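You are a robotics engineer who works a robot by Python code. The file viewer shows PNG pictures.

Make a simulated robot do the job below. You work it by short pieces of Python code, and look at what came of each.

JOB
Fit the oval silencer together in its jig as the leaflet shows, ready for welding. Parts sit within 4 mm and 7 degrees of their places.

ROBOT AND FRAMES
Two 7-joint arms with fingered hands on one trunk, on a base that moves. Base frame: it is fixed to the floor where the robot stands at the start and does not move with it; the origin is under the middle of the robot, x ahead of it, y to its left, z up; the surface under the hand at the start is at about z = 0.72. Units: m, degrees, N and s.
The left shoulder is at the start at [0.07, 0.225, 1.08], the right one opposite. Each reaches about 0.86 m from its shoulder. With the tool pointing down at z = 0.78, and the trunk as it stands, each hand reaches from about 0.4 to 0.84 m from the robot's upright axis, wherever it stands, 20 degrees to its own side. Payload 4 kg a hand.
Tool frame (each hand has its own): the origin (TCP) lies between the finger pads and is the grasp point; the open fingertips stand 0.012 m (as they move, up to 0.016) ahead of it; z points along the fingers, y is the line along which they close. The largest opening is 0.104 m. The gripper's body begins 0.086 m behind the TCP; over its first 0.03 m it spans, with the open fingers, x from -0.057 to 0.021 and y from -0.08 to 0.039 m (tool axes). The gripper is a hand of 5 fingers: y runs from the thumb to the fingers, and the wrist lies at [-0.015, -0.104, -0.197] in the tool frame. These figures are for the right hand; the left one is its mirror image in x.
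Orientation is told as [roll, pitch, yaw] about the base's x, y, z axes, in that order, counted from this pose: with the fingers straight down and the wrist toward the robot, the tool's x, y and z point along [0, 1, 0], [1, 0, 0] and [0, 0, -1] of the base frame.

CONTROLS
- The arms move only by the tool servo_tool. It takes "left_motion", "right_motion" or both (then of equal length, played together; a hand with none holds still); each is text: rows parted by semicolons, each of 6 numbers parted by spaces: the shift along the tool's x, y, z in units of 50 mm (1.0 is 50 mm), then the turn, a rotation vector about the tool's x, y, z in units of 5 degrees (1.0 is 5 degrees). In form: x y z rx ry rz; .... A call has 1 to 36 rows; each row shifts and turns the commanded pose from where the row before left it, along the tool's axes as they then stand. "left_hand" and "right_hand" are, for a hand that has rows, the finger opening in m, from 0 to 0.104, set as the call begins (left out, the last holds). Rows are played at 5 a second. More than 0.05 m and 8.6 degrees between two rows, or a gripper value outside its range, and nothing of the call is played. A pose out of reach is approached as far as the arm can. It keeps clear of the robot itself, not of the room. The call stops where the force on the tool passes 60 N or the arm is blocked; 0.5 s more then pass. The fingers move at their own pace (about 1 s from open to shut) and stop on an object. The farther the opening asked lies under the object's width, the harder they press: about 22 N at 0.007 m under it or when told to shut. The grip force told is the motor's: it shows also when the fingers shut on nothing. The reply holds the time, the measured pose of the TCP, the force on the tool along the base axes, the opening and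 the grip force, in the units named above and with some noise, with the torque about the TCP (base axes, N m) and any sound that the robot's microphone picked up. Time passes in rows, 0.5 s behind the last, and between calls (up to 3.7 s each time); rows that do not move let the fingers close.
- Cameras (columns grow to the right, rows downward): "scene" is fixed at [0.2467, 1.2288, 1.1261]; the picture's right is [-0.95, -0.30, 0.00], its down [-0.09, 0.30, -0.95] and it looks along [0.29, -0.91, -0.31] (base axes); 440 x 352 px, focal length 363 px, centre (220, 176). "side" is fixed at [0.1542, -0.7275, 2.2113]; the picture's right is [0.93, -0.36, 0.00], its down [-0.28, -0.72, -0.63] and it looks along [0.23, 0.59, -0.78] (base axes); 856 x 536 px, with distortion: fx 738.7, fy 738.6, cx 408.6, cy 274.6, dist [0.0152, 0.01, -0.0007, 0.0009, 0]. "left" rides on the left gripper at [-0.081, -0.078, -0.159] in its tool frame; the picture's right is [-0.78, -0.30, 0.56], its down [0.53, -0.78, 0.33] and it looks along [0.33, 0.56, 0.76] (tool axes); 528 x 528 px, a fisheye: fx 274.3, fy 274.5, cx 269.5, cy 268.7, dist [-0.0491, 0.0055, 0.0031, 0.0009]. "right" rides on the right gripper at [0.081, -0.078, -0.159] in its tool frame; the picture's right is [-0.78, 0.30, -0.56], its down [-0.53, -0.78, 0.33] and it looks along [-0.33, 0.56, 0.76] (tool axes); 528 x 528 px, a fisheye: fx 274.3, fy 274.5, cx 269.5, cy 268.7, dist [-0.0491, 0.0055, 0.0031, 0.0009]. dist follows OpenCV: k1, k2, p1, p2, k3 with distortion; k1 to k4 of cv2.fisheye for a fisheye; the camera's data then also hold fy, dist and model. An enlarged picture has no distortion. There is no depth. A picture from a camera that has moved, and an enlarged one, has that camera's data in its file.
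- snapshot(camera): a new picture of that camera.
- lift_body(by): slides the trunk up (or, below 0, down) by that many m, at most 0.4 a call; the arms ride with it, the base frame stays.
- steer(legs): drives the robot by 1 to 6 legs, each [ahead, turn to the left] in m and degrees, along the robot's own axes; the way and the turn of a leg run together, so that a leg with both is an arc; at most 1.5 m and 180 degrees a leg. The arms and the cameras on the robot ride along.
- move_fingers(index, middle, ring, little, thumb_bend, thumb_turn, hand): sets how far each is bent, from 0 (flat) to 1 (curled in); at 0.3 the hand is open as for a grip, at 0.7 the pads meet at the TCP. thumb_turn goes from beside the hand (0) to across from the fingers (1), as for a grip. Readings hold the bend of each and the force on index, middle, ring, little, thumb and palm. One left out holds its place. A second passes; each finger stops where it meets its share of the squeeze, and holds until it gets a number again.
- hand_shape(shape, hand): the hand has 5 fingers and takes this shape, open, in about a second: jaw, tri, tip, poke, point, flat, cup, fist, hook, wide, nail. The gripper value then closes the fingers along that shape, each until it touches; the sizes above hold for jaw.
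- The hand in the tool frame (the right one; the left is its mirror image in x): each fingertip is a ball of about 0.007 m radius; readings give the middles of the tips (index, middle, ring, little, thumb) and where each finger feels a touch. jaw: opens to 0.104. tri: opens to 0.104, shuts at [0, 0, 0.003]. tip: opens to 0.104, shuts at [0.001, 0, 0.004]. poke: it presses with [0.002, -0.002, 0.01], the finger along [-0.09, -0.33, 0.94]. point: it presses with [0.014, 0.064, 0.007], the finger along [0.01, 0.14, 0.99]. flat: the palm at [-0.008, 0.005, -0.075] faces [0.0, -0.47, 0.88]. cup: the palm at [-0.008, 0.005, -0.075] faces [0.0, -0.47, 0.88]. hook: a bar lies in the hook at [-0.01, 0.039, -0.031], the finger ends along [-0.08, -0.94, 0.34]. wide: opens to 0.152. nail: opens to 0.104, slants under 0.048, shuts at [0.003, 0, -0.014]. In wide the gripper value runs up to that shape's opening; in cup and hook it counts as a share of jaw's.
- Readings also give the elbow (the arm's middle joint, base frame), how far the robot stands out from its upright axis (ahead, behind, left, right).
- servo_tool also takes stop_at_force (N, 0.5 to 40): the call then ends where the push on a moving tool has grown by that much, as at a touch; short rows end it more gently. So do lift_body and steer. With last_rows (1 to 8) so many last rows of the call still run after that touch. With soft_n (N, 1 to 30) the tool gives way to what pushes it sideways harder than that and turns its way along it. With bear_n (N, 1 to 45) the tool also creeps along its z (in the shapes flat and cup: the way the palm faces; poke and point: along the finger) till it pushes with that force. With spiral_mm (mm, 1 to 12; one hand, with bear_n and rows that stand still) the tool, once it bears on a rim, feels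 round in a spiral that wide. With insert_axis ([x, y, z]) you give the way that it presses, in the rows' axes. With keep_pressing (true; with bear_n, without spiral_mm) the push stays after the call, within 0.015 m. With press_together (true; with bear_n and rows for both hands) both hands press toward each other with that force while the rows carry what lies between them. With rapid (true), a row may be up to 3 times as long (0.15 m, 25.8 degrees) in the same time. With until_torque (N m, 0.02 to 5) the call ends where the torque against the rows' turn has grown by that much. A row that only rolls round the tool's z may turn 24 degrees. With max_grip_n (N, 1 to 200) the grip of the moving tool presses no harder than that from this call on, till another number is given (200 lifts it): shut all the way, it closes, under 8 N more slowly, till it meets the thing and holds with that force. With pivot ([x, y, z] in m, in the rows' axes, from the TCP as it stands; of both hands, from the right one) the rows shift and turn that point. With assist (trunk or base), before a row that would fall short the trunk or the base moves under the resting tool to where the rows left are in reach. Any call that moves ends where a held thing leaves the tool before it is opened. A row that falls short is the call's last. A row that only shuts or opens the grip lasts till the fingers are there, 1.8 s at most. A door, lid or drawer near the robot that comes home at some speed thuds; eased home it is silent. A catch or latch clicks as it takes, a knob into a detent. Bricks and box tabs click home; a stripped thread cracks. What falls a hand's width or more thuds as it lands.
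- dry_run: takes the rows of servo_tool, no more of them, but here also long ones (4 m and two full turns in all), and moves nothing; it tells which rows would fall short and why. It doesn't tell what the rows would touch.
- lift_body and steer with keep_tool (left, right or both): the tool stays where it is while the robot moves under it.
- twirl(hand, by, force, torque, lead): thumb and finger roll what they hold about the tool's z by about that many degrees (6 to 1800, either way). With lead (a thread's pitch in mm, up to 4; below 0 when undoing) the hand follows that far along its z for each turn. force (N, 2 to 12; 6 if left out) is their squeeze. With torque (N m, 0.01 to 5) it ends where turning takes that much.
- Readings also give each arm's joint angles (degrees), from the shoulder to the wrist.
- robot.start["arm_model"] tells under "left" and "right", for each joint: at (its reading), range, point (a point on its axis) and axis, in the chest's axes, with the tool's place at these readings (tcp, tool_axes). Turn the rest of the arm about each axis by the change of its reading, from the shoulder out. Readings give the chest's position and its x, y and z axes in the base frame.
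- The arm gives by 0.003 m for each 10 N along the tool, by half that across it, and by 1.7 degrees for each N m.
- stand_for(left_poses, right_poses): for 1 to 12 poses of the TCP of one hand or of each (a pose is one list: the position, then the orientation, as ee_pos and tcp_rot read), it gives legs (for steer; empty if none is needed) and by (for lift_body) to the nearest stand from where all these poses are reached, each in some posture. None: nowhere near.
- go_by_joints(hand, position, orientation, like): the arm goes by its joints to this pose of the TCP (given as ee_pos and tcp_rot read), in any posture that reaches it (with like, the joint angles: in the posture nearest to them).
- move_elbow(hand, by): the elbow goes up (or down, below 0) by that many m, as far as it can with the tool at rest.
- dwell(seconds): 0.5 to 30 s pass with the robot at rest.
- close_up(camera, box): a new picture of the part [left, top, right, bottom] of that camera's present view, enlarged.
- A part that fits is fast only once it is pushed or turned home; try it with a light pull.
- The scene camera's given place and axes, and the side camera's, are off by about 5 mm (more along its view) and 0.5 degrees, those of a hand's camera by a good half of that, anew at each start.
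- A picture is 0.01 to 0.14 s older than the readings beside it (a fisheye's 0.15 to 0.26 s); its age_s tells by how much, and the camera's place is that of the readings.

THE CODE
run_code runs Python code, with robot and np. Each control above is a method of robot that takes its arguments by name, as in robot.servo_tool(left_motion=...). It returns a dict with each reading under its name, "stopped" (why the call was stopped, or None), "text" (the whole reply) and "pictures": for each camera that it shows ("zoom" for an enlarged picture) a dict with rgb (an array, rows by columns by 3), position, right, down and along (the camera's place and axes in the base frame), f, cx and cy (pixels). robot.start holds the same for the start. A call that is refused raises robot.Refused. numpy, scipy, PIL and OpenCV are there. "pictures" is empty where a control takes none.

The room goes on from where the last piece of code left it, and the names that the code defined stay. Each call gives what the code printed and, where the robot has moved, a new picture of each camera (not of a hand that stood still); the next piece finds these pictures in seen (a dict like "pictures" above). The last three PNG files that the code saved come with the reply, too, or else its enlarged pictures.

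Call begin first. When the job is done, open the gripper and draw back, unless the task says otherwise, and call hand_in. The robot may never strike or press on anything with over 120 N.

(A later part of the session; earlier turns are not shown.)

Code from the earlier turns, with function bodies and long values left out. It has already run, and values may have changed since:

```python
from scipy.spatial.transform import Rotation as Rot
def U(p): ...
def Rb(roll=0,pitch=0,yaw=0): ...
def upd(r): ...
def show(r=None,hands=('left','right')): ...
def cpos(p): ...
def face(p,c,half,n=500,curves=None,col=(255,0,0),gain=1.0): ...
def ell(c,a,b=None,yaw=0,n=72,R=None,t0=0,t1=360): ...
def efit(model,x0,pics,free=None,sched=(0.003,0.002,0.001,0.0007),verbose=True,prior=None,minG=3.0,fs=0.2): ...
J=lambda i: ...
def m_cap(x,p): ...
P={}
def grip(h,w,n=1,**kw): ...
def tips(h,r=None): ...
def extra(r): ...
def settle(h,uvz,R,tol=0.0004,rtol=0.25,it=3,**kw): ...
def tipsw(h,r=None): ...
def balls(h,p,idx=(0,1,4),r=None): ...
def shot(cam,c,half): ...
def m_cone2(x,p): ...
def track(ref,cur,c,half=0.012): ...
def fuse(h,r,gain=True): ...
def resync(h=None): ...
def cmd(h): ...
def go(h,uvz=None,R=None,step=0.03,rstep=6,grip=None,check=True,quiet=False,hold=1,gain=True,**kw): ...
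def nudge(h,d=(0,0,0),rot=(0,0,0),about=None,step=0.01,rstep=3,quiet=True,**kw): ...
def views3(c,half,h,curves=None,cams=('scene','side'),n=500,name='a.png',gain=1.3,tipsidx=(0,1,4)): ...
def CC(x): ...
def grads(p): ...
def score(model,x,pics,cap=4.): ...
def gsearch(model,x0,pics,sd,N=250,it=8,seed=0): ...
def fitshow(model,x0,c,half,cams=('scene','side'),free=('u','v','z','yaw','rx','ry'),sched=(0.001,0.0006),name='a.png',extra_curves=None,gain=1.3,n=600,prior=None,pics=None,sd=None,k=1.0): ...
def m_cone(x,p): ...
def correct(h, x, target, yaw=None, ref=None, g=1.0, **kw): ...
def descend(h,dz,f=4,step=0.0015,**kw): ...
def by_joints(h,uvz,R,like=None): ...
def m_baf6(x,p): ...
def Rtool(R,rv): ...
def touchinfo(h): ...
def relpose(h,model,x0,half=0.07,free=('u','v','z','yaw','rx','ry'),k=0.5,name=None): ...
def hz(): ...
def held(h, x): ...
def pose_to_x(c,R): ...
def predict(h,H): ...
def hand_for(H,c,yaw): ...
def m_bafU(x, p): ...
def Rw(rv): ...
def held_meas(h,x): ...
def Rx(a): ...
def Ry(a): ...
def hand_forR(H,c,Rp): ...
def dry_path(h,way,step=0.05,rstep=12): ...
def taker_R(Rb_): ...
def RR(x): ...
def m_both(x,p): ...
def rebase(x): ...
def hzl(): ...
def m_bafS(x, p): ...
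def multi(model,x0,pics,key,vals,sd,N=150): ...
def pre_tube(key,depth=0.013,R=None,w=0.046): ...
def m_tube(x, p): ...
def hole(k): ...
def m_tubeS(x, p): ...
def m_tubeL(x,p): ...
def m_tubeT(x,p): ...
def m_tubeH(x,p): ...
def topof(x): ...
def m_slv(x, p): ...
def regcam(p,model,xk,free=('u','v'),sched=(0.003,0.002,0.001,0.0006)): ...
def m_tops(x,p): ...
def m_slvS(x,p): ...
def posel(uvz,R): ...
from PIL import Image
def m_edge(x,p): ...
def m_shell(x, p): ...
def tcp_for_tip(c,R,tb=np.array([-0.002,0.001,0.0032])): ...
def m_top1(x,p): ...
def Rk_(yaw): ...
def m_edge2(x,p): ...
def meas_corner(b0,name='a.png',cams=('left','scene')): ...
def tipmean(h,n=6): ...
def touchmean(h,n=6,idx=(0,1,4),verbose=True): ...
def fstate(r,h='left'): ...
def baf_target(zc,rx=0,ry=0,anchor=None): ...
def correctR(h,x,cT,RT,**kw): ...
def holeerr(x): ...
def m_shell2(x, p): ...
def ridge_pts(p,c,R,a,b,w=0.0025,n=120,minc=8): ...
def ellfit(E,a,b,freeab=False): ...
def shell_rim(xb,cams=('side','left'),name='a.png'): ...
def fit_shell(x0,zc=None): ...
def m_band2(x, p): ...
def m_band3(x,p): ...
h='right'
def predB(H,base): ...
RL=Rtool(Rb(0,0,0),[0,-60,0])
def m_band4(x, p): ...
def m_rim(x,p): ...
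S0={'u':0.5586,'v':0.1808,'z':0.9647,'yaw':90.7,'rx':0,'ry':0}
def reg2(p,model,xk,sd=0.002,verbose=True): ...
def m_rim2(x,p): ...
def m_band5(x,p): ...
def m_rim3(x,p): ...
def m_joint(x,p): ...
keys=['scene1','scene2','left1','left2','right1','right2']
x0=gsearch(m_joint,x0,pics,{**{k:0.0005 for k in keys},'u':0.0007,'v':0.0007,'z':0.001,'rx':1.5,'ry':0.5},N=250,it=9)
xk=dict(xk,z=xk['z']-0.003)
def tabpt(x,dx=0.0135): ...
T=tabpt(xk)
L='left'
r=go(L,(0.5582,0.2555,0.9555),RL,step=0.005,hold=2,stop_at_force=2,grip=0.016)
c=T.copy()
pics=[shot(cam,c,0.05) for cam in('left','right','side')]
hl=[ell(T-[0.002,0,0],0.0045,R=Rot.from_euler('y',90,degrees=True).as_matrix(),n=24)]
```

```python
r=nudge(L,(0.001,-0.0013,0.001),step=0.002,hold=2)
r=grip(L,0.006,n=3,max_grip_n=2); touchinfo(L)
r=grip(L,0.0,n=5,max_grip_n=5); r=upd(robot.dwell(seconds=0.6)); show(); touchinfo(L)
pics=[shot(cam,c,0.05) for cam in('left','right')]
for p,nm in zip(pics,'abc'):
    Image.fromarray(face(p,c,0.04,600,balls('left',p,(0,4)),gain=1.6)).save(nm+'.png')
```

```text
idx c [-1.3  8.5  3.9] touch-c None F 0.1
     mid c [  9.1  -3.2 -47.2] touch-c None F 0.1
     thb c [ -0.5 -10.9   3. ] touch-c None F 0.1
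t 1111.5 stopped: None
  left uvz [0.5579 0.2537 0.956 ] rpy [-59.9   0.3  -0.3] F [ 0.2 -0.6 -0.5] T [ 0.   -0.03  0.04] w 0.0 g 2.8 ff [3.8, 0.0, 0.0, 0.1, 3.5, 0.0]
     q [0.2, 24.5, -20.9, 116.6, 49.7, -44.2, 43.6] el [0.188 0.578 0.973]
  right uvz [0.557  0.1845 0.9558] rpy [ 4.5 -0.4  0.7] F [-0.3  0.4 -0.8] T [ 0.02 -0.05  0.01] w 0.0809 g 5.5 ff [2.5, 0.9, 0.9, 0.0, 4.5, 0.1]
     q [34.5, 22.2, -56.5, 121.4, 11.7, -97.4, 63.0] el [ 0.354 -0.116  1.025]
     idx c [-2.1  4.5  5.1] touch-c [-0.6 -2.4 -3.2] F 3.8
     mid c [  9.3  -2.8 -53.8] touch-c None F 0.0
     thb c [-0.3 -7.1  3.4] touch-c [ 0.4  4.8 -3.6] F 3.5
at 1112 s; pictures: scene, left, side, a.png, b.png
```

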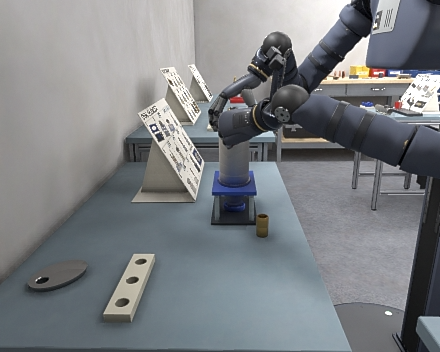

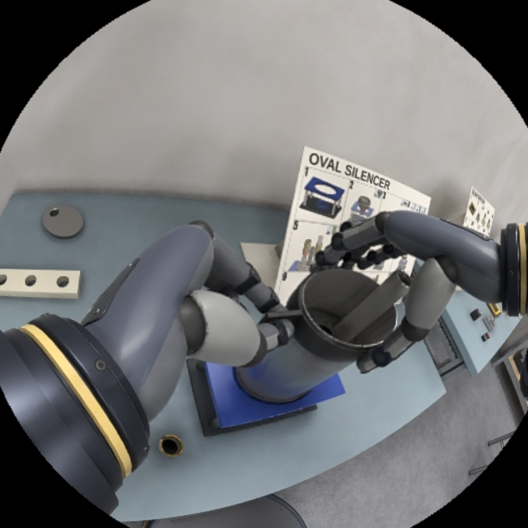

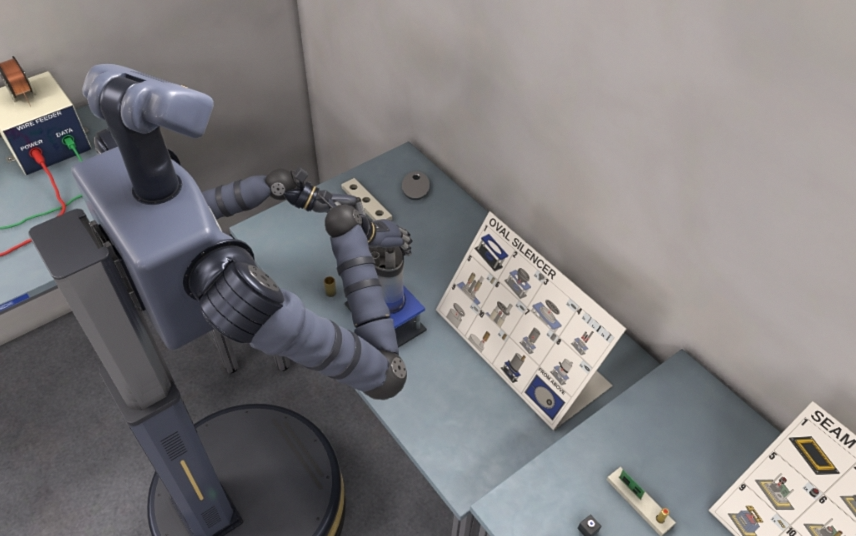

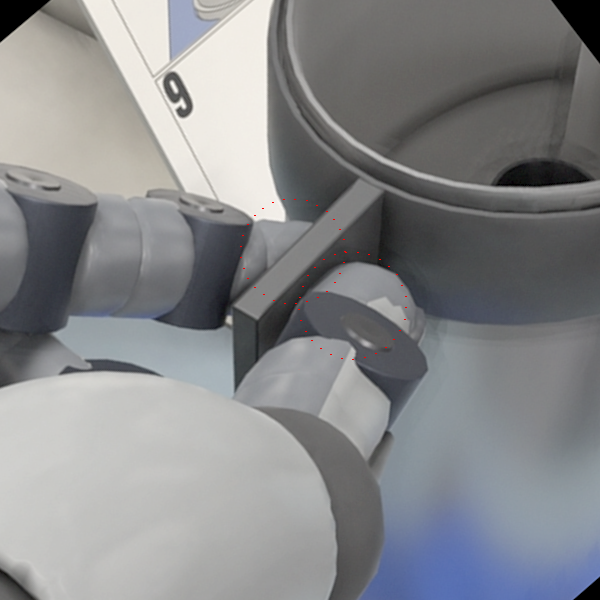

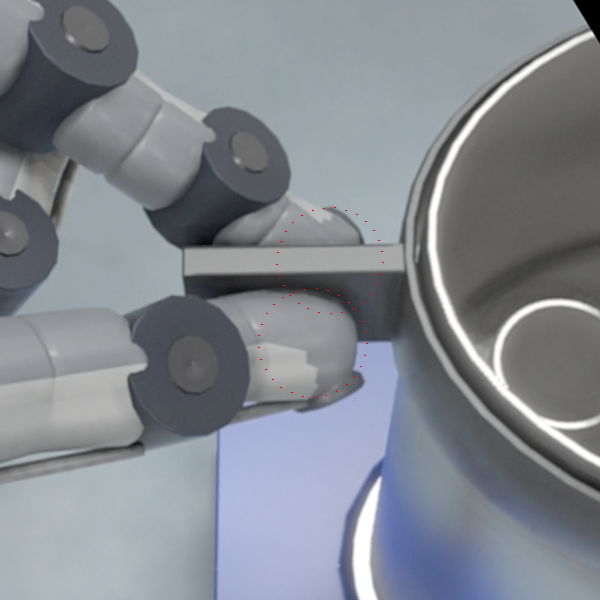

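```python
r=grip('right',0.104,n=5); show(); touchinfo(L)
r=nudge('right',(0,0,0.03),step=0.005,stop_at_force=2.5); print(r['stopped'])
pics=[shot(cam,(0.5586,0.2,0.95),0.09) for cam in('left','right')]
for p,nm in zip(pics,'abc'):
    Image.fromarray(face(p,np.array([0.5586,0.2,0.95]),0.08,600,None,gain=1.6)).save(nm+'.png')
show()
```

```text
t 1113.5 stopped: None
  left uvz [0.5579 0.2537 0.9559] rpy [-59.9   0.3  -0.3] F [ 0.4 -1.   0.2] T [-0.01  0.01  0.  ] w 0.0 g 2.8 ff [3.8, 0.0, 0.1, 0.0, 3.3, 0.1]
     q [0.2, 24.5, -20.9, 116.6, 49.7, -44.2, 43.6] el [0.188 0.578 0.973]
  right uvz [0.5569 0.1843 0.9562] rpy [ 4.5 -0.4  0.7] F [ 0.2 -0.  -0. ] T [ 0.02 -0.01  0.02] w 0.0968 g 0.0 ff [0.1, 0.0, 0.0, 0.0, 0.0, 0.1]
     q [34.5, 22.2, -56.5, 121.4, 11.7, -97.4, 62.9] el [ 0.354 -0.116  1.025]
     idx c [-2.1  4.5  5.1] touch-c [-0.7 -2.4 -2.5] F 3.8
     mid c [  9.3  -2.8 -53.8] touch-c None F 0.0
     thb c [-0.3 -7.1  3.4] touch-c [ 1.   5.  -3.1] F 3.3
None
t 1115.2 stopped: None
  left uvz [0.5578 0.2538 0.9558] rpy [-59.9   0.3  -0.3] F [ 0.2 -0.3 -1.1] T [-0.02 -0.    0.  ] w 0.0 g 3.3 ff [3.2, 0.1, 0.1, 0.0, 3.3, 0.0]
     q [0.2, 24.5, -21.0, 116.6, 49.7, -44.2, 43.6] el [0.188 0.578 0.973]
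  right uvz [0.556  0.1839 0.9859] rpy [ 4.5 -0.4  0.7] F [-0.1  0.2 -0.3] T [0. 0. 0.] w 0.0968 g 0.1 ff [0.0, 0.0, 0.0, 0.0, 0.0, 0.0]
     q [37.0, 20.8, -54.4, 123.7, 14.1, -102.4, 62.1] el [ 0.367 -0.107  1.033]
at 1115 s; pictures: scene, right, side, a.png, b.png
```

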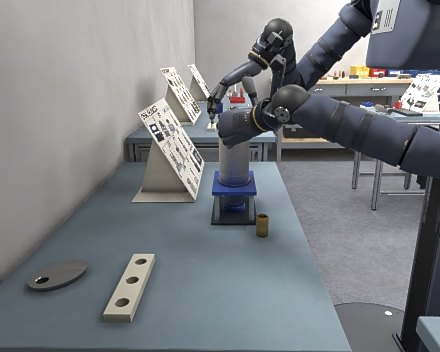

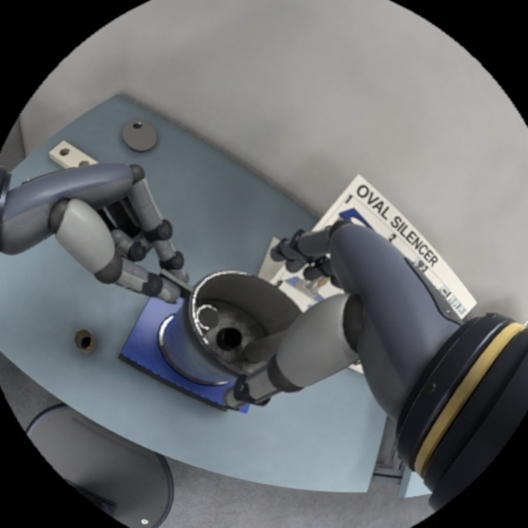

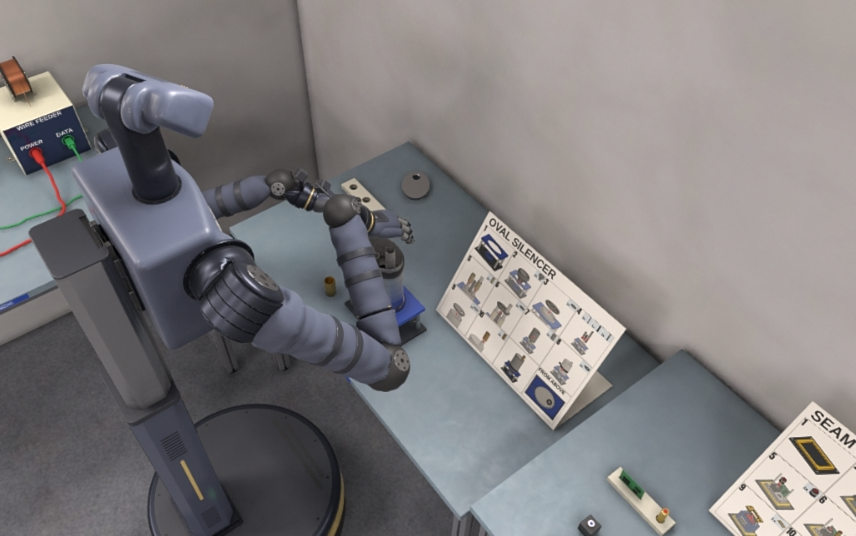

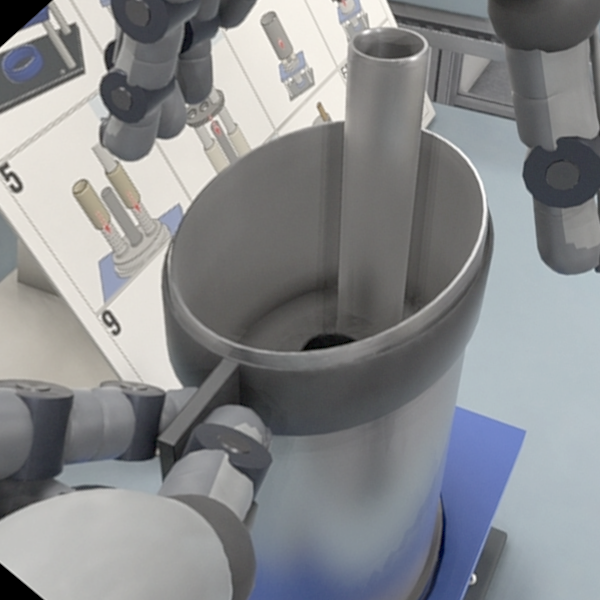

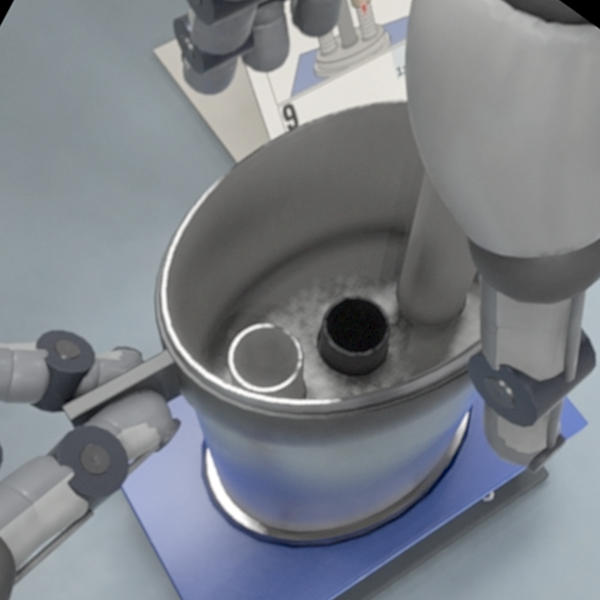

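```python
r=go('right',(0.556,0.04,0.995),Rb(0,0,0),step=0.02,quiet=True,hold=0,stop_at_force=4); print(r['stopped'])
r=go('right',(0.53,-0.14,0.99),Rb(0,0,0),step=0.03,hold=0)
for k in range(3):
    st=descend(L,0.025,f=2.0,step=0.003)
    if st: break
touchinfo(L)
c=np.array([0.5586,0.2,cmd(L)[0][2]])
pics=[shot(cam,c,0.11) for cam in('left','side','scene')]
for p,nm in zip(pics,'abc'):
    Image.fromarray(face(p,c,0.10,600,m_rim3(dict(S0,a=0.0553,b=0.0394,near=1),p),gain=1.6)).save(nm+'.png')
```

```text
None
t 1125.3 stopped: None
  right uvz [ 0.5299 -0.1398  0.9897] rpy [-0.1  0.2  0.3] F [0.3 0.  0. ] T [ 0.    0.   -0.01] w 0.0968 g 0.1 ff [0.1, 0.0, 0.0, 0.0, 0.1, 0.0]
     q [3.8, 90.1, -22.8, 129.0, 47.4, -49.7, 54.9] el [ 0.185 -0.336  1.271]
stopped: None
t 1128.0 stopped: None
  left uvz [0.5574 0.2541 0.9304] rpy [-59.8   0.3  -0.3] F [ 0.3  0.4 -0. ] T [-0.   -0.04  0.02] w 0.0 g 5.2 ff [5.6, 0.0, 0.0, 0.1, 4.5, 0.0]
     q [-0.6, 24.6, -22.2, 113.0, 51.6, -40.4, 40.0] el [0.183 0.572 0.971]
stopped: None
t 1130.9 stopped: None
  left uvz [0.5576 0.2545 0.9043] rpy [-59.8   0.3  -0.2] F [0.7 0.5 0.1] T [0.   0.   0.04] w 0.0 g 5.0 ff [5.8, 0.0, 0.0, 0.0, 4.6, 0.0]
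     q [-1.2, 24.8, -23.7, 109.1, 54.2, -36.4, 35.9] el [0.18  0.576 0.972]
stopped: None
t 1133.8 stopped: None
  left uvz [0.5565 0.254  0.8805] rpy [-59.8   0.3  -0.4] F [0.  0.7 0.2] T [0.03 0.01 0.  ] w 0.0 g 2.7 ff [4.3, 0.1, 0.0, 0.0, 3.1, 0.0]
     q [-1.2, 25.1, -25.5, 104.9, 57.6, -32.5, 31.4] el [0.183 0.579 0.975]
     idx c [-1.3  5.4  4.1] touch-c [-1.6 -4.8 -1. ] F 4.3
     mid c [  9.4  -3.5 -53.7] touch-c None F 0.1
     thb c [-1.3 -5.1  2.6] touch-c [ 1.6  3.1 -3.9] F 3.1
at 1134 s; pictures: scene, right, left, side, a.png, b.png, c.png
```

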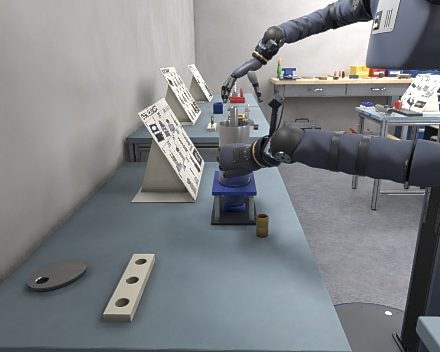

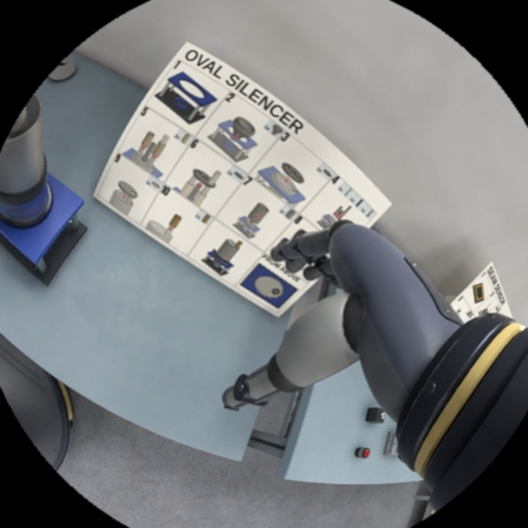

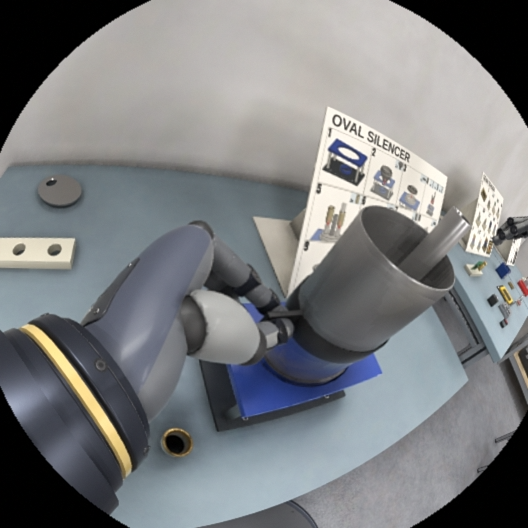

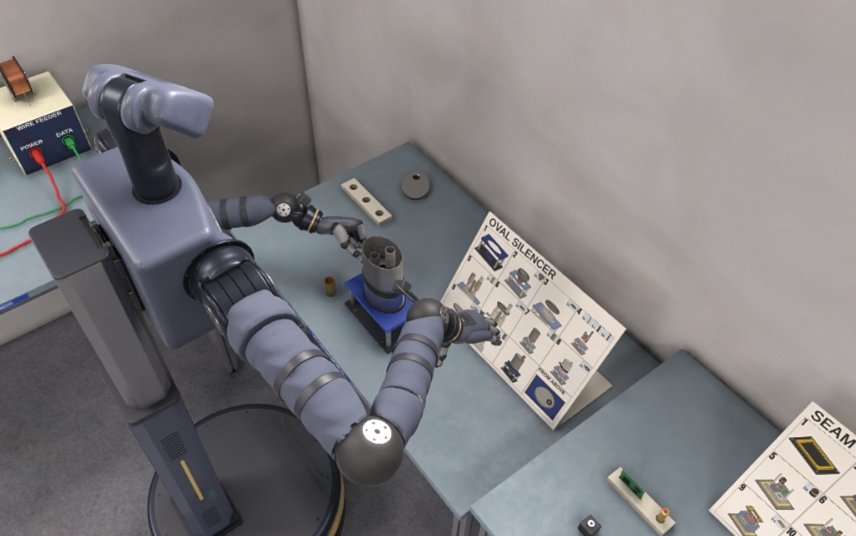

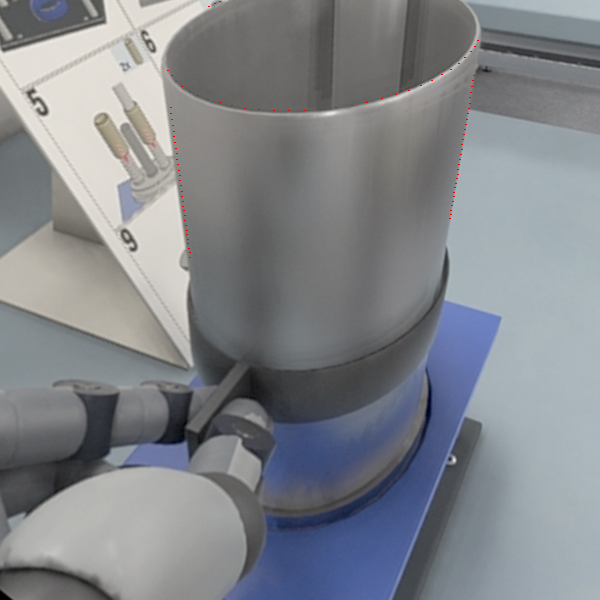

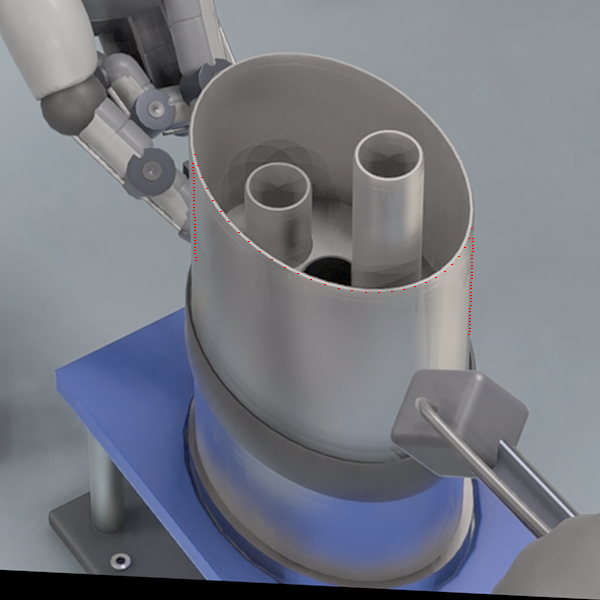

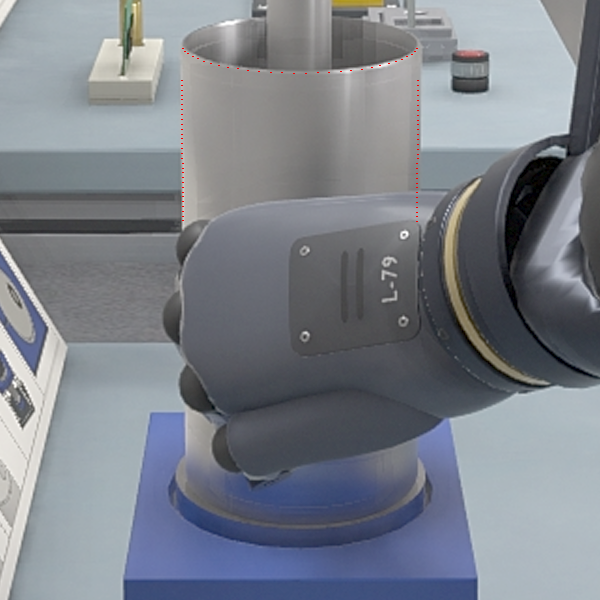

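```python
r=nudge(L,(0.001,0,0),hold=0)
st=descend(L,0.032,f=2.0,step=0.003)
if not st: st=descend(L,0.016,f=1.5,step=0.0015)
touchinfo(L)
r=go('right',(0.53,-0.2,0.99),Rb(0,0,0),step=0.03,quiet=True)
c=np.array([0.5586,0.2,0.83])
pics=[shot(cam,c,0.09) for cam in('left','side','right')]
for p,nm in zip(pics,'abc'):
    Image.fromarray(face(p,c,0.085,700,None,gain=1.6)).save(nm+'.png')
```

```text
stopped: None
t 1139.7 stopped: None
  left uvz [0.5599 0.2538 0.8481] rpy [-59.8   0.3  -0.3] F [0.4 0.3 0. ] T [0.02 0.   0.02] w 0.0 g 2.9 ff [5.1, 0.0, 0.0, 0.1, 4.3, 0.0]
     q [-0.7, 24.5, -27.5, 98.7, 63.7, -28.4, 23.5] el [0.18  0.576 0.974]
stopped: None
t 1142.8 stopped: None
  left uvz [0.5585 0.2532 0.8331] rpy [-59.8   0.4  -0.4] F [ 0.9 -0.1 -0.2] T [0.01 0.01 0.01] w 0.0 g 3.2 ff [5.0, 0.0, 0.0, 0.0, 4.1, 0.0]
     q [-0.3, 24.6, -28.9, 95.8, 67.5, -26.1, 19.4] el [0.18  0.575 0.97 ]
     idx c [-2.6  3.9  3.6] touch-c [-0.1 -3.2 -1.3] F 5.0
     mid c [  9.4  -3.4 -53.9] touch-c None F 0.0
     thb c [-0.8 -8.   3.1] touch-c [ 0.9  3.9 -3.5] F 4.1
at 1144 s; pictures: scene, right, left, side, a.png, b.png, c.png
```

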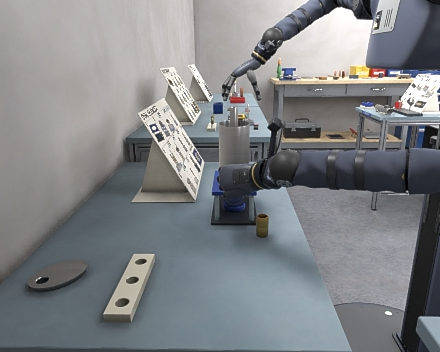

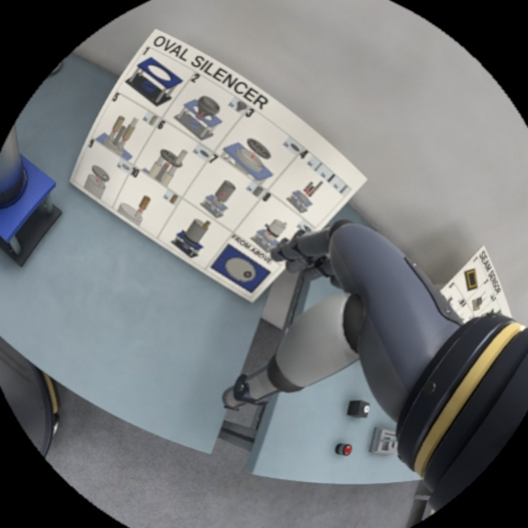

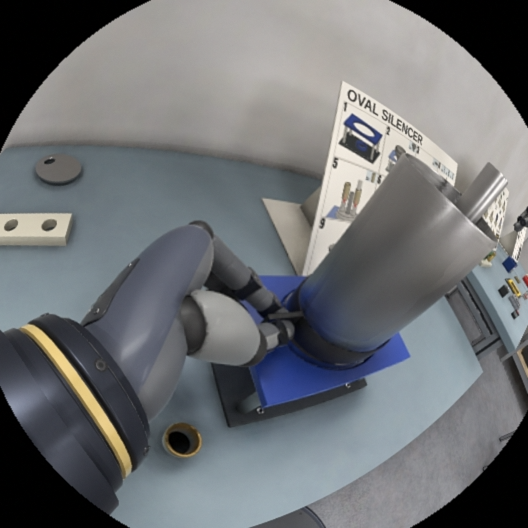

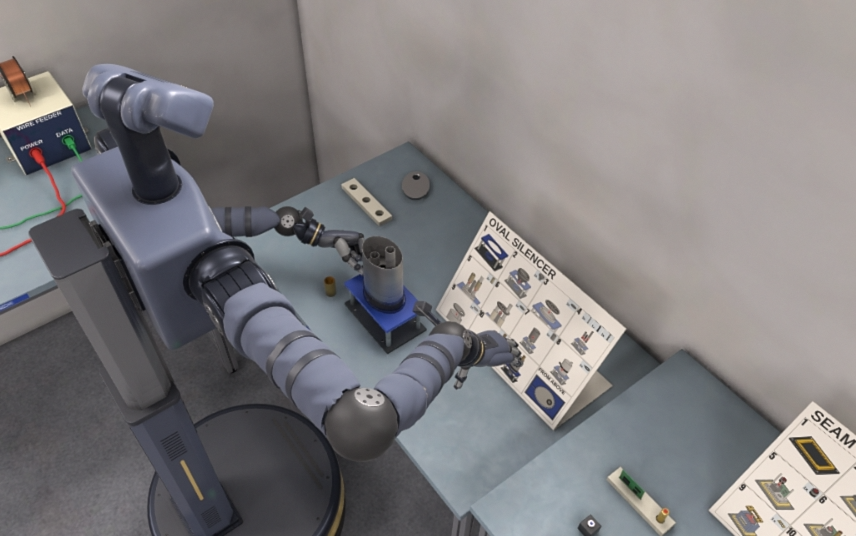

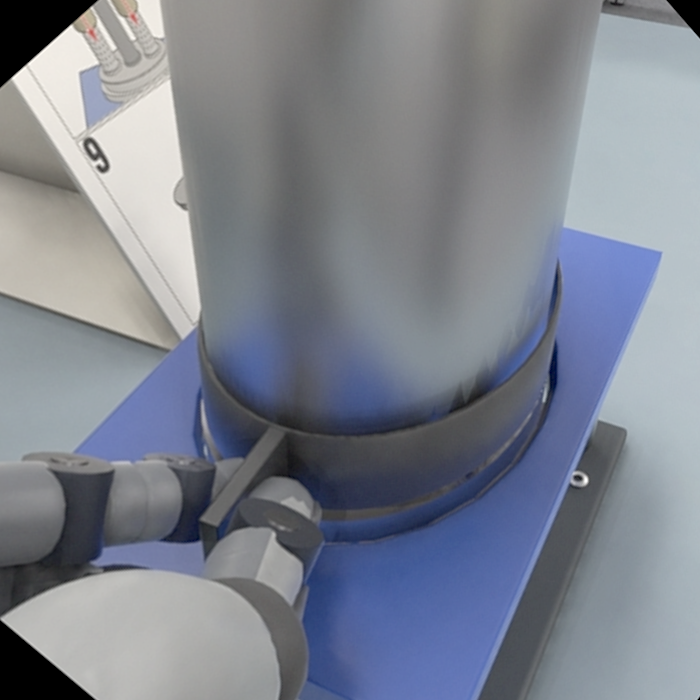

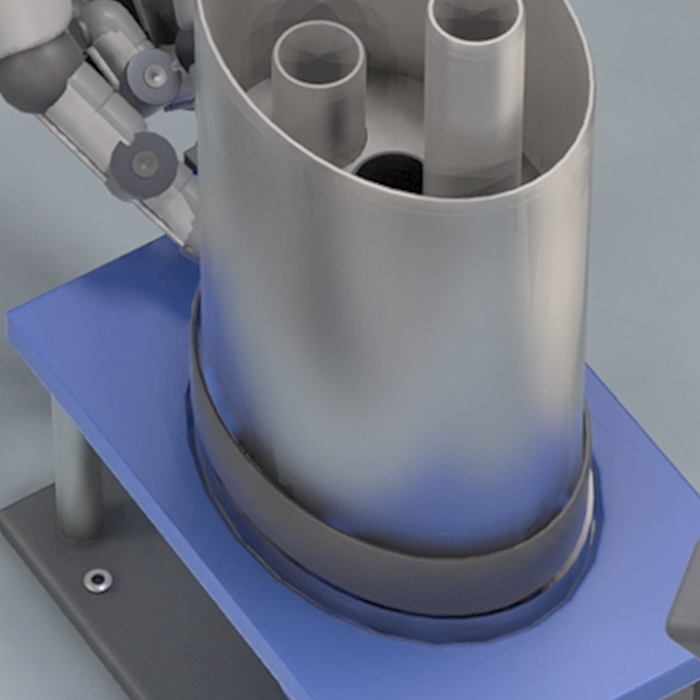

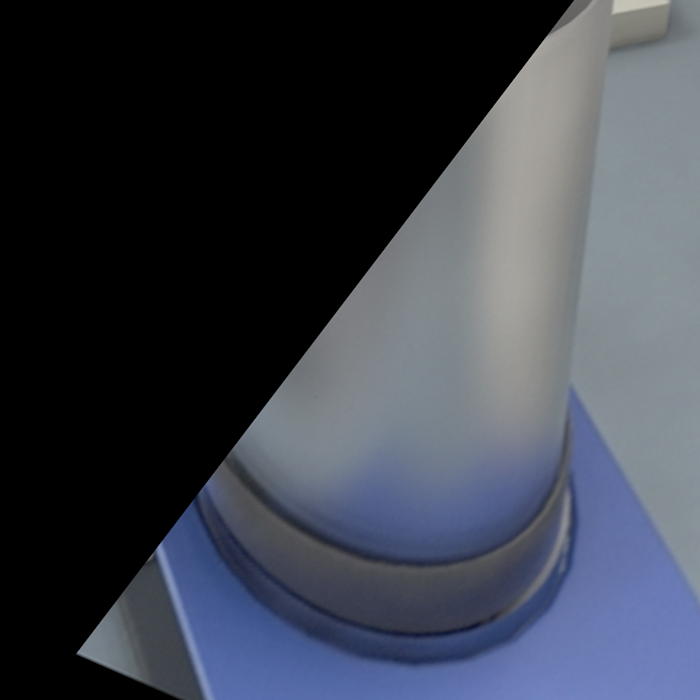

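```python
r=nudge(L,(-0.0005,0.0005,0),hold=0)
st=descend(L,0.0045,f=1.5,step=0.001); touchinfo(L)
r=grip(L,0.025,n=5); show(r,(L,))
r=nudge(L,(0,0.045,0.02),step=0.008,stop_at_force=3); print(r['stopped'])
r=go(L,(0.47,0.38,0.93),RL,step=0.025)
c=np.array([0.5586,0.195,0.828])
pics=[shot(cam,c,0.09) for cam in('scene','side','left')]
x0=dict(xk,u=0.5586,v=0.1808,z=0.8365,yaw=90.7,rx=0,ry=0,innerv=(),innerb=())
def m_band6(x,p):
    c=CC(x);R=RR(x);ax=R[:,2]; d=(cpos(p)-c)@R; a=x['a'];b=a-0.016;hh=x['h']
    q=np.array([d[0]/a,d[1]/b]); nq=np.linalg.norm(q); th=np.degrees(np.arctan2(q[1],q[0])); dl=np.degrees(np.arccos(min(1,1/nq)))
    out=[ell(c,a-0.0012,b-0.0012,R=R,n=40,t0=th-dl+5,t1=th+dl-5),ell(c-hh*ax,a-0.0002,b-0.0002,R=R,n=40,t0=th-dl+5,t1=th+dl-5)]
    return out+(m_band4(x,p)[2:] if p['vi']!='side' else [])
xf=fitshow(m_band6,x0,c,0.08,pics=pics,name=None,k=0.5)
for p,nm in zip(pics,'abc'):
    Image.fromarray(face(p,c,0.085,700,m_band6(xf,p),gain=1.6)).save(nm+'.png')
```

```text
stopped: None
t 1148.7 stopped: None
  left uvz [0.5583 0.2552 0.828 ] rpy [-59.8   0.4  -0.4] F [ 0.  -0.3  0. ] T [-0.04 -0.02  0.01] w 0.0 g 3.3 ff [4.4, 0.0, 0.1, 0.1, 4.0, 0.1]
     q [-0.1, 24.6, -29.3, 94.9, 68.9, -25.5, 17.9] el [0.185 0.572 0.973]
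     idx c [-2.6  3.9  3.6] touch-c [-0.4 -2.9 -1. ] F 4.4
     mid c [  9.4  -3.4 -53.9] touch-c None F 0.0
     thb c [-1.4 -7.2  2. ] touch-c [ 1.2  3.2 -2.4] F 4.0
t 1150.9 stopped: None
  left uvz [0.5582 0.2552 0.8281] rpy [-59.8   0.3  -0.4] F [-0.1  0.  -0.2] T [0.01 0.01 0.02] w 0.0254 g 0.0 ff [0.0, 0.0, 0.0, 0.1, 0.1, 0.0]
     q [-0.1, 24.7, -29.3, 94.9, 68.9, -25.5, 17.9] el [0.185 0.572 0.973]
None
t 1155.0 stopped: None
  left uvz [0.4697 0.3816 0.9318] rpy [-60.2   0.3  -0.1] F [-0.2  0.5 -0.1] T [ 0.01 -0.01 -0.01] w 0.0256 g 0.0 ff [0.1, 0.0, 0.0, 0.1, 0.1, 0.0]
     q [-25.5, 51.4, -9.2, 121.9, 88.3, -23.1, 16.9] el [0.094 0.704 1.08 ]
{'u': 0.5579, 'v': 0.1813, 'z': 0.8373, 'yaw': 90.9685, 'rx': -0.456, 'ry': 0.1557} | mad mm [(0.34, 112), (0.13, 75), (0.16, 134)]
at 1155 s; pictures: scene, left, side, a.png, b.png, c.png
```

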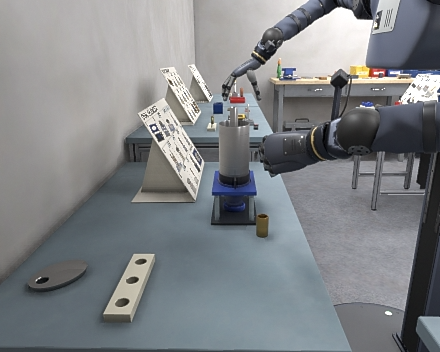

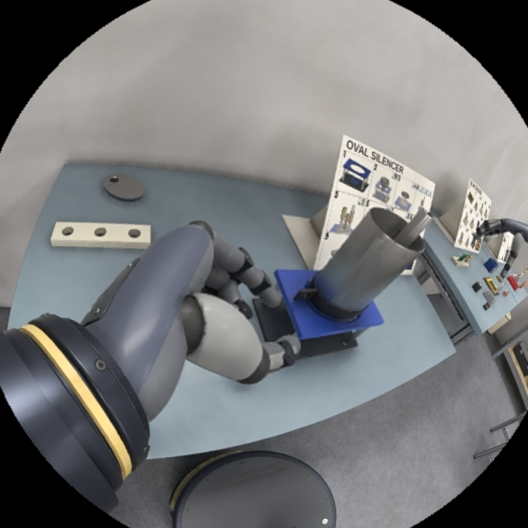

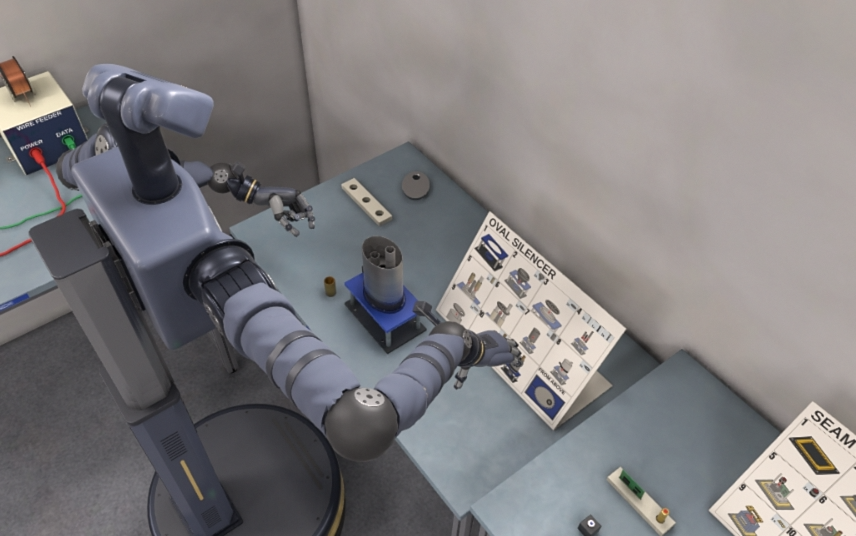

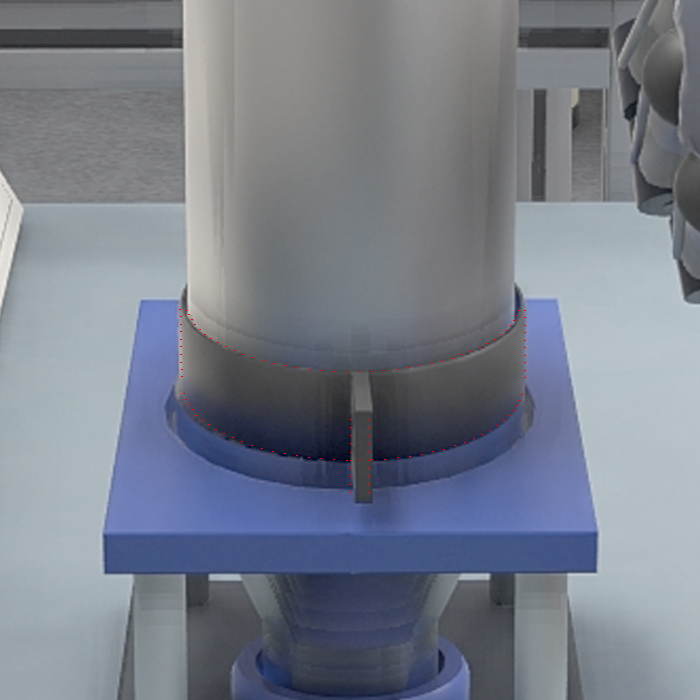

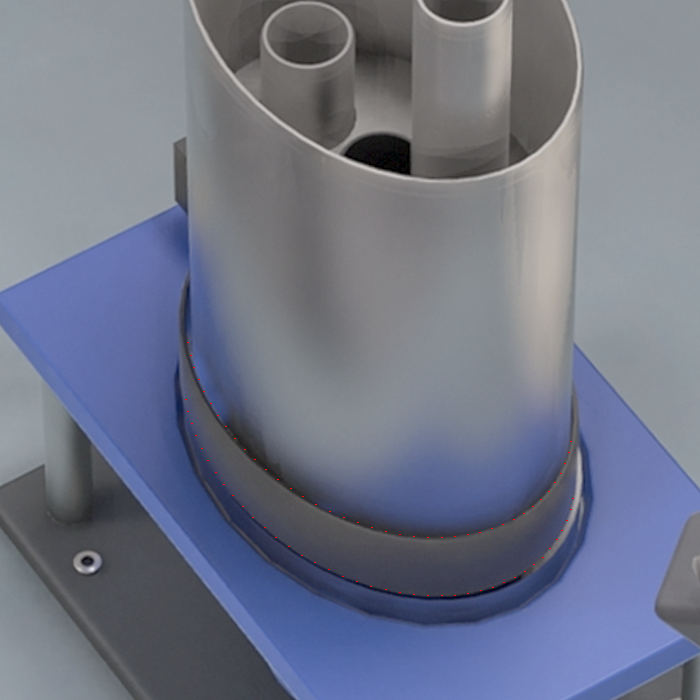

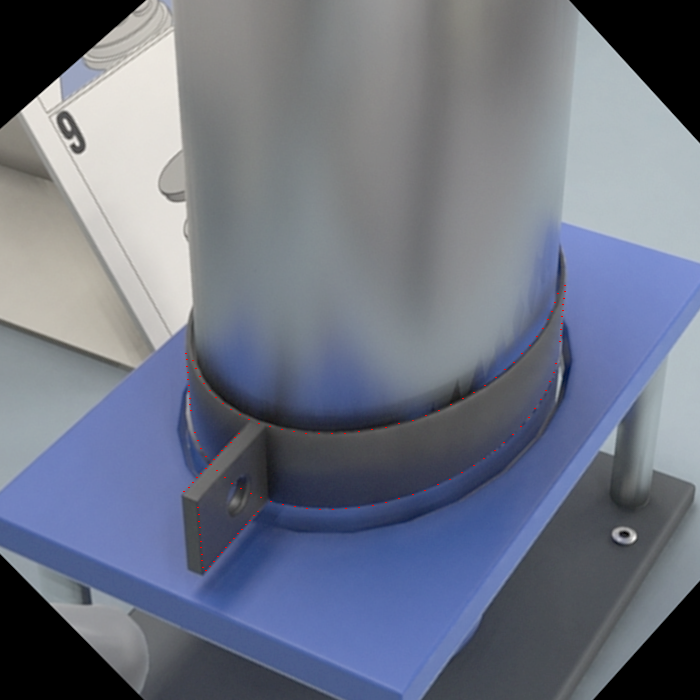

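```python
BAND=xf
print(dry_path('left',[((0.55,0.50,0.98),Rb(0,-15,0))]),dry_path('right',[((0.40,-0.25,1.03),Rb(0,0,20))]))
r=go('right',(0.40,-0.25,1.03),Rb(0,0,20),step=0.03)
r=go(L,(0.55,0.50,0.98),Rb(0,-15,0),step=0.03)
r=upd(robot.hand_shape(shape='poke',hand='left'))
print({k:r[k] for k in r if k in('robot x, y, heading','stands out','chest position','trunk travel left (down, up)')})
print(U(r['chest position']))
c=CC(P['cap'])
pics=[shot(cam,c,0.075) for cam in('scene','side')]
for p,nm in zip(pics,'abc'):
    Image.fromarray(face(p,c,0.07,700,None,gain=1.6)).save(nm+'.png')
```

```text
(6, 'every row is in reach') (3, 'every row is in reach')
t 1158.8 stopped: None
  right uvz [ 0.3991 -0.2499  1.0299] rpy [ 0.2 -0.1 19.9] F [0.2 1.  0.7] T [ 0.02  0.   -0.01] w 0.0968 g 0.1 ff [0.0, 0.0, 0.0, 0.0, 0.1, 0.0]
     q [2.5, 135.4, -61.3, 125.0, 47.7, 20.6, 45.8] el [ 0.162 -0.248  1.5  ]
t 1161.3 stopped: None
  left uvz [0.5498 0.5    0.979 ] rpy [ -0.2 -14.9  -0.1] F [ 0.2  0.1 -0.2] T [-0.02  0.01 -0.01] w 0.0256 g 0.1 ff [0.0, 0.0, 0.0, 0.0, 0.0, 0.0]
     q [-7.6, 51.2, -8.3, 136.5, 17.2, -66.7, 43.1] el [0.158 0.703 1.069]
{'trunk travel left (down, up)': [-0.772, 0.168], 'robot x, y, heading': [0.0353, 0.2378, 15.2], 'stands out': [0.489, 0.27, 0.561, 0.578], 'chest position': [0.0349, 0.2401, 1.2774]}
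[0.0978 0.222  1.2774]
at 1163 s; pictures: scene, right, left, side, a.png, b.png
```

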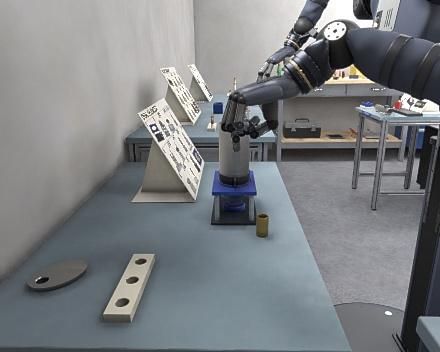

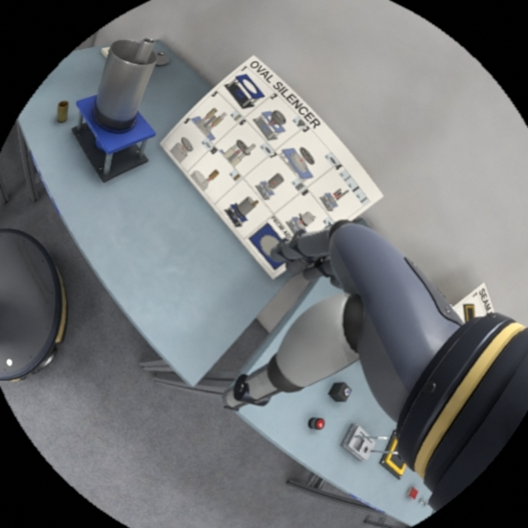

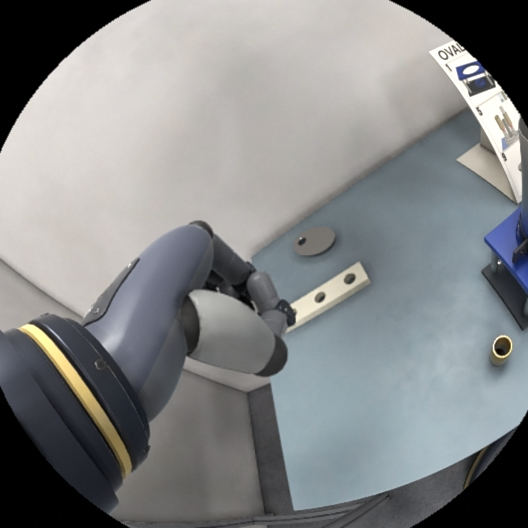

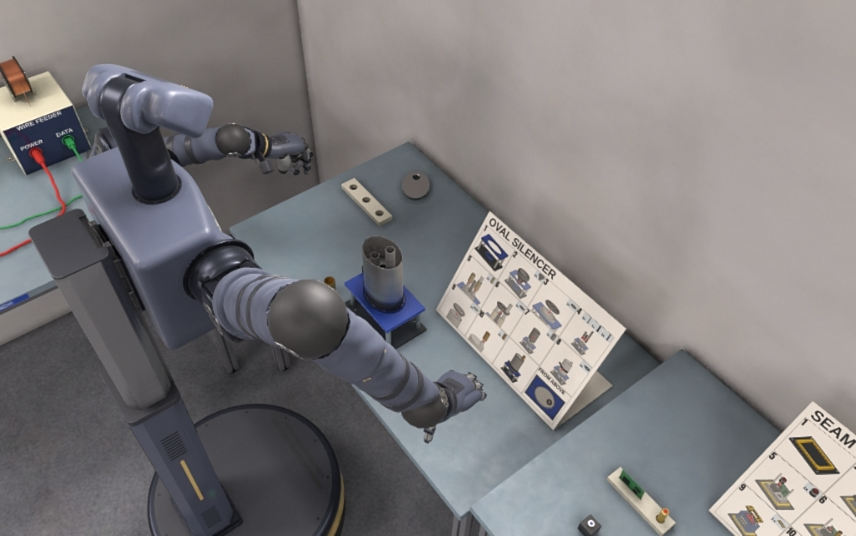

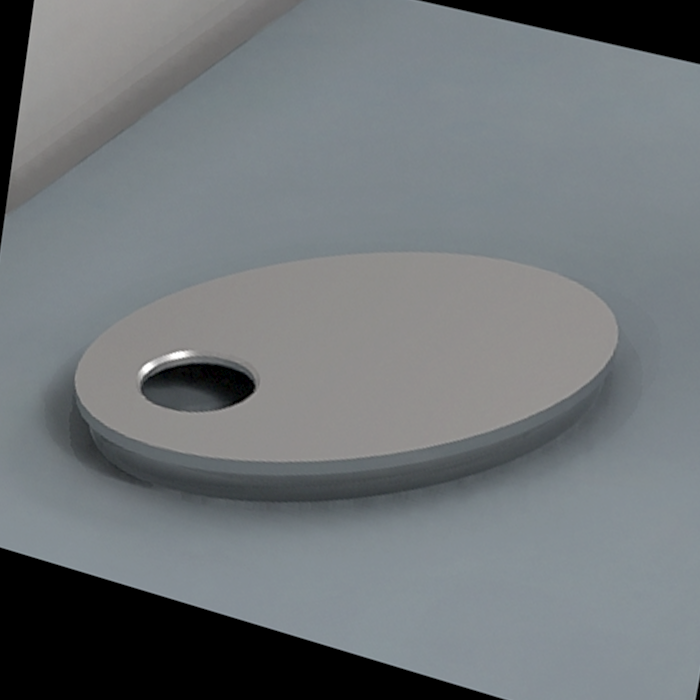

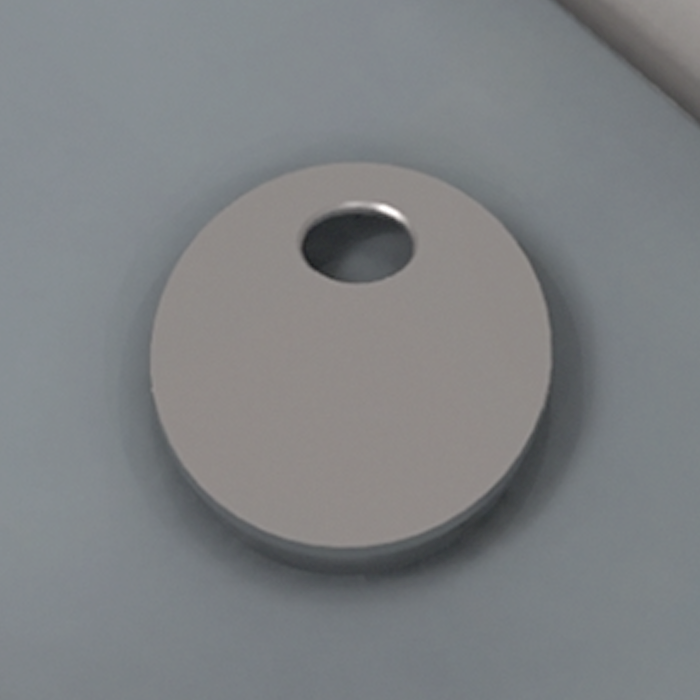

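```python
xc=efit(m_cap,P['cap'],pics,sched=(0.0015,0.001,0.0006))
r=upd(robot.steer(legs=[[0.17,0]])); extra(r); print(r['stopped'],r['robot x, y, heading'],U(r['chest position']))
r=upd(robot.lift_body(by=-0.10)); print(r['stopped'],U(r['chest position'])); resync(); show()
```

```text
{'u': 0.902, 'v': 0.5122, 'z': 0.7295, 'yaw': 50.4514, 'a': 0.0561, 'b': 0.04, 'r': 0.0112, 'pitch': 0.031} | mad mm [(0.07, 92), (0.01, 102)]
None [0.2024, 0.2877, 15.3] [0.2694 0.2211 1.2748]
None [0.2684 0.2213 1.1761]
t 1168.7 stopped: None
  left uvz [0.7195 0.4991 0.8795] rpy [ -0.4 -14.8   0. ] F [0.3 0.1 0.7] T [0.01 0.02 0.01] w 0.0003 g 0.0 ff [0.1, 0.1, 0.0, 0.0, 0.0, 0.0]
     q [-7.5, 51.2, -8.1, 136.6, 17.4, -66.8, 43.1] el [0.332 0.705 0.966]
  right uvz [ 0.5703 -0.2515  0.9313] rpy [ 0.2 -0.2 19.8] F [ 0.3 -0.9 -0.1] T [ 0.02 -0.04 -0.01] w 0.0968 g 0.2 ff [0.0, 0.0, 0.0, 0.0, 0.0, 0.0]
     q [2.4, 135.6, -61.2, 125.0, 47.8, 20.8, 45.9] el [ 0.338 -0.25   1.4  ]
at 1169 s; pictures: scene, right, left, side
```

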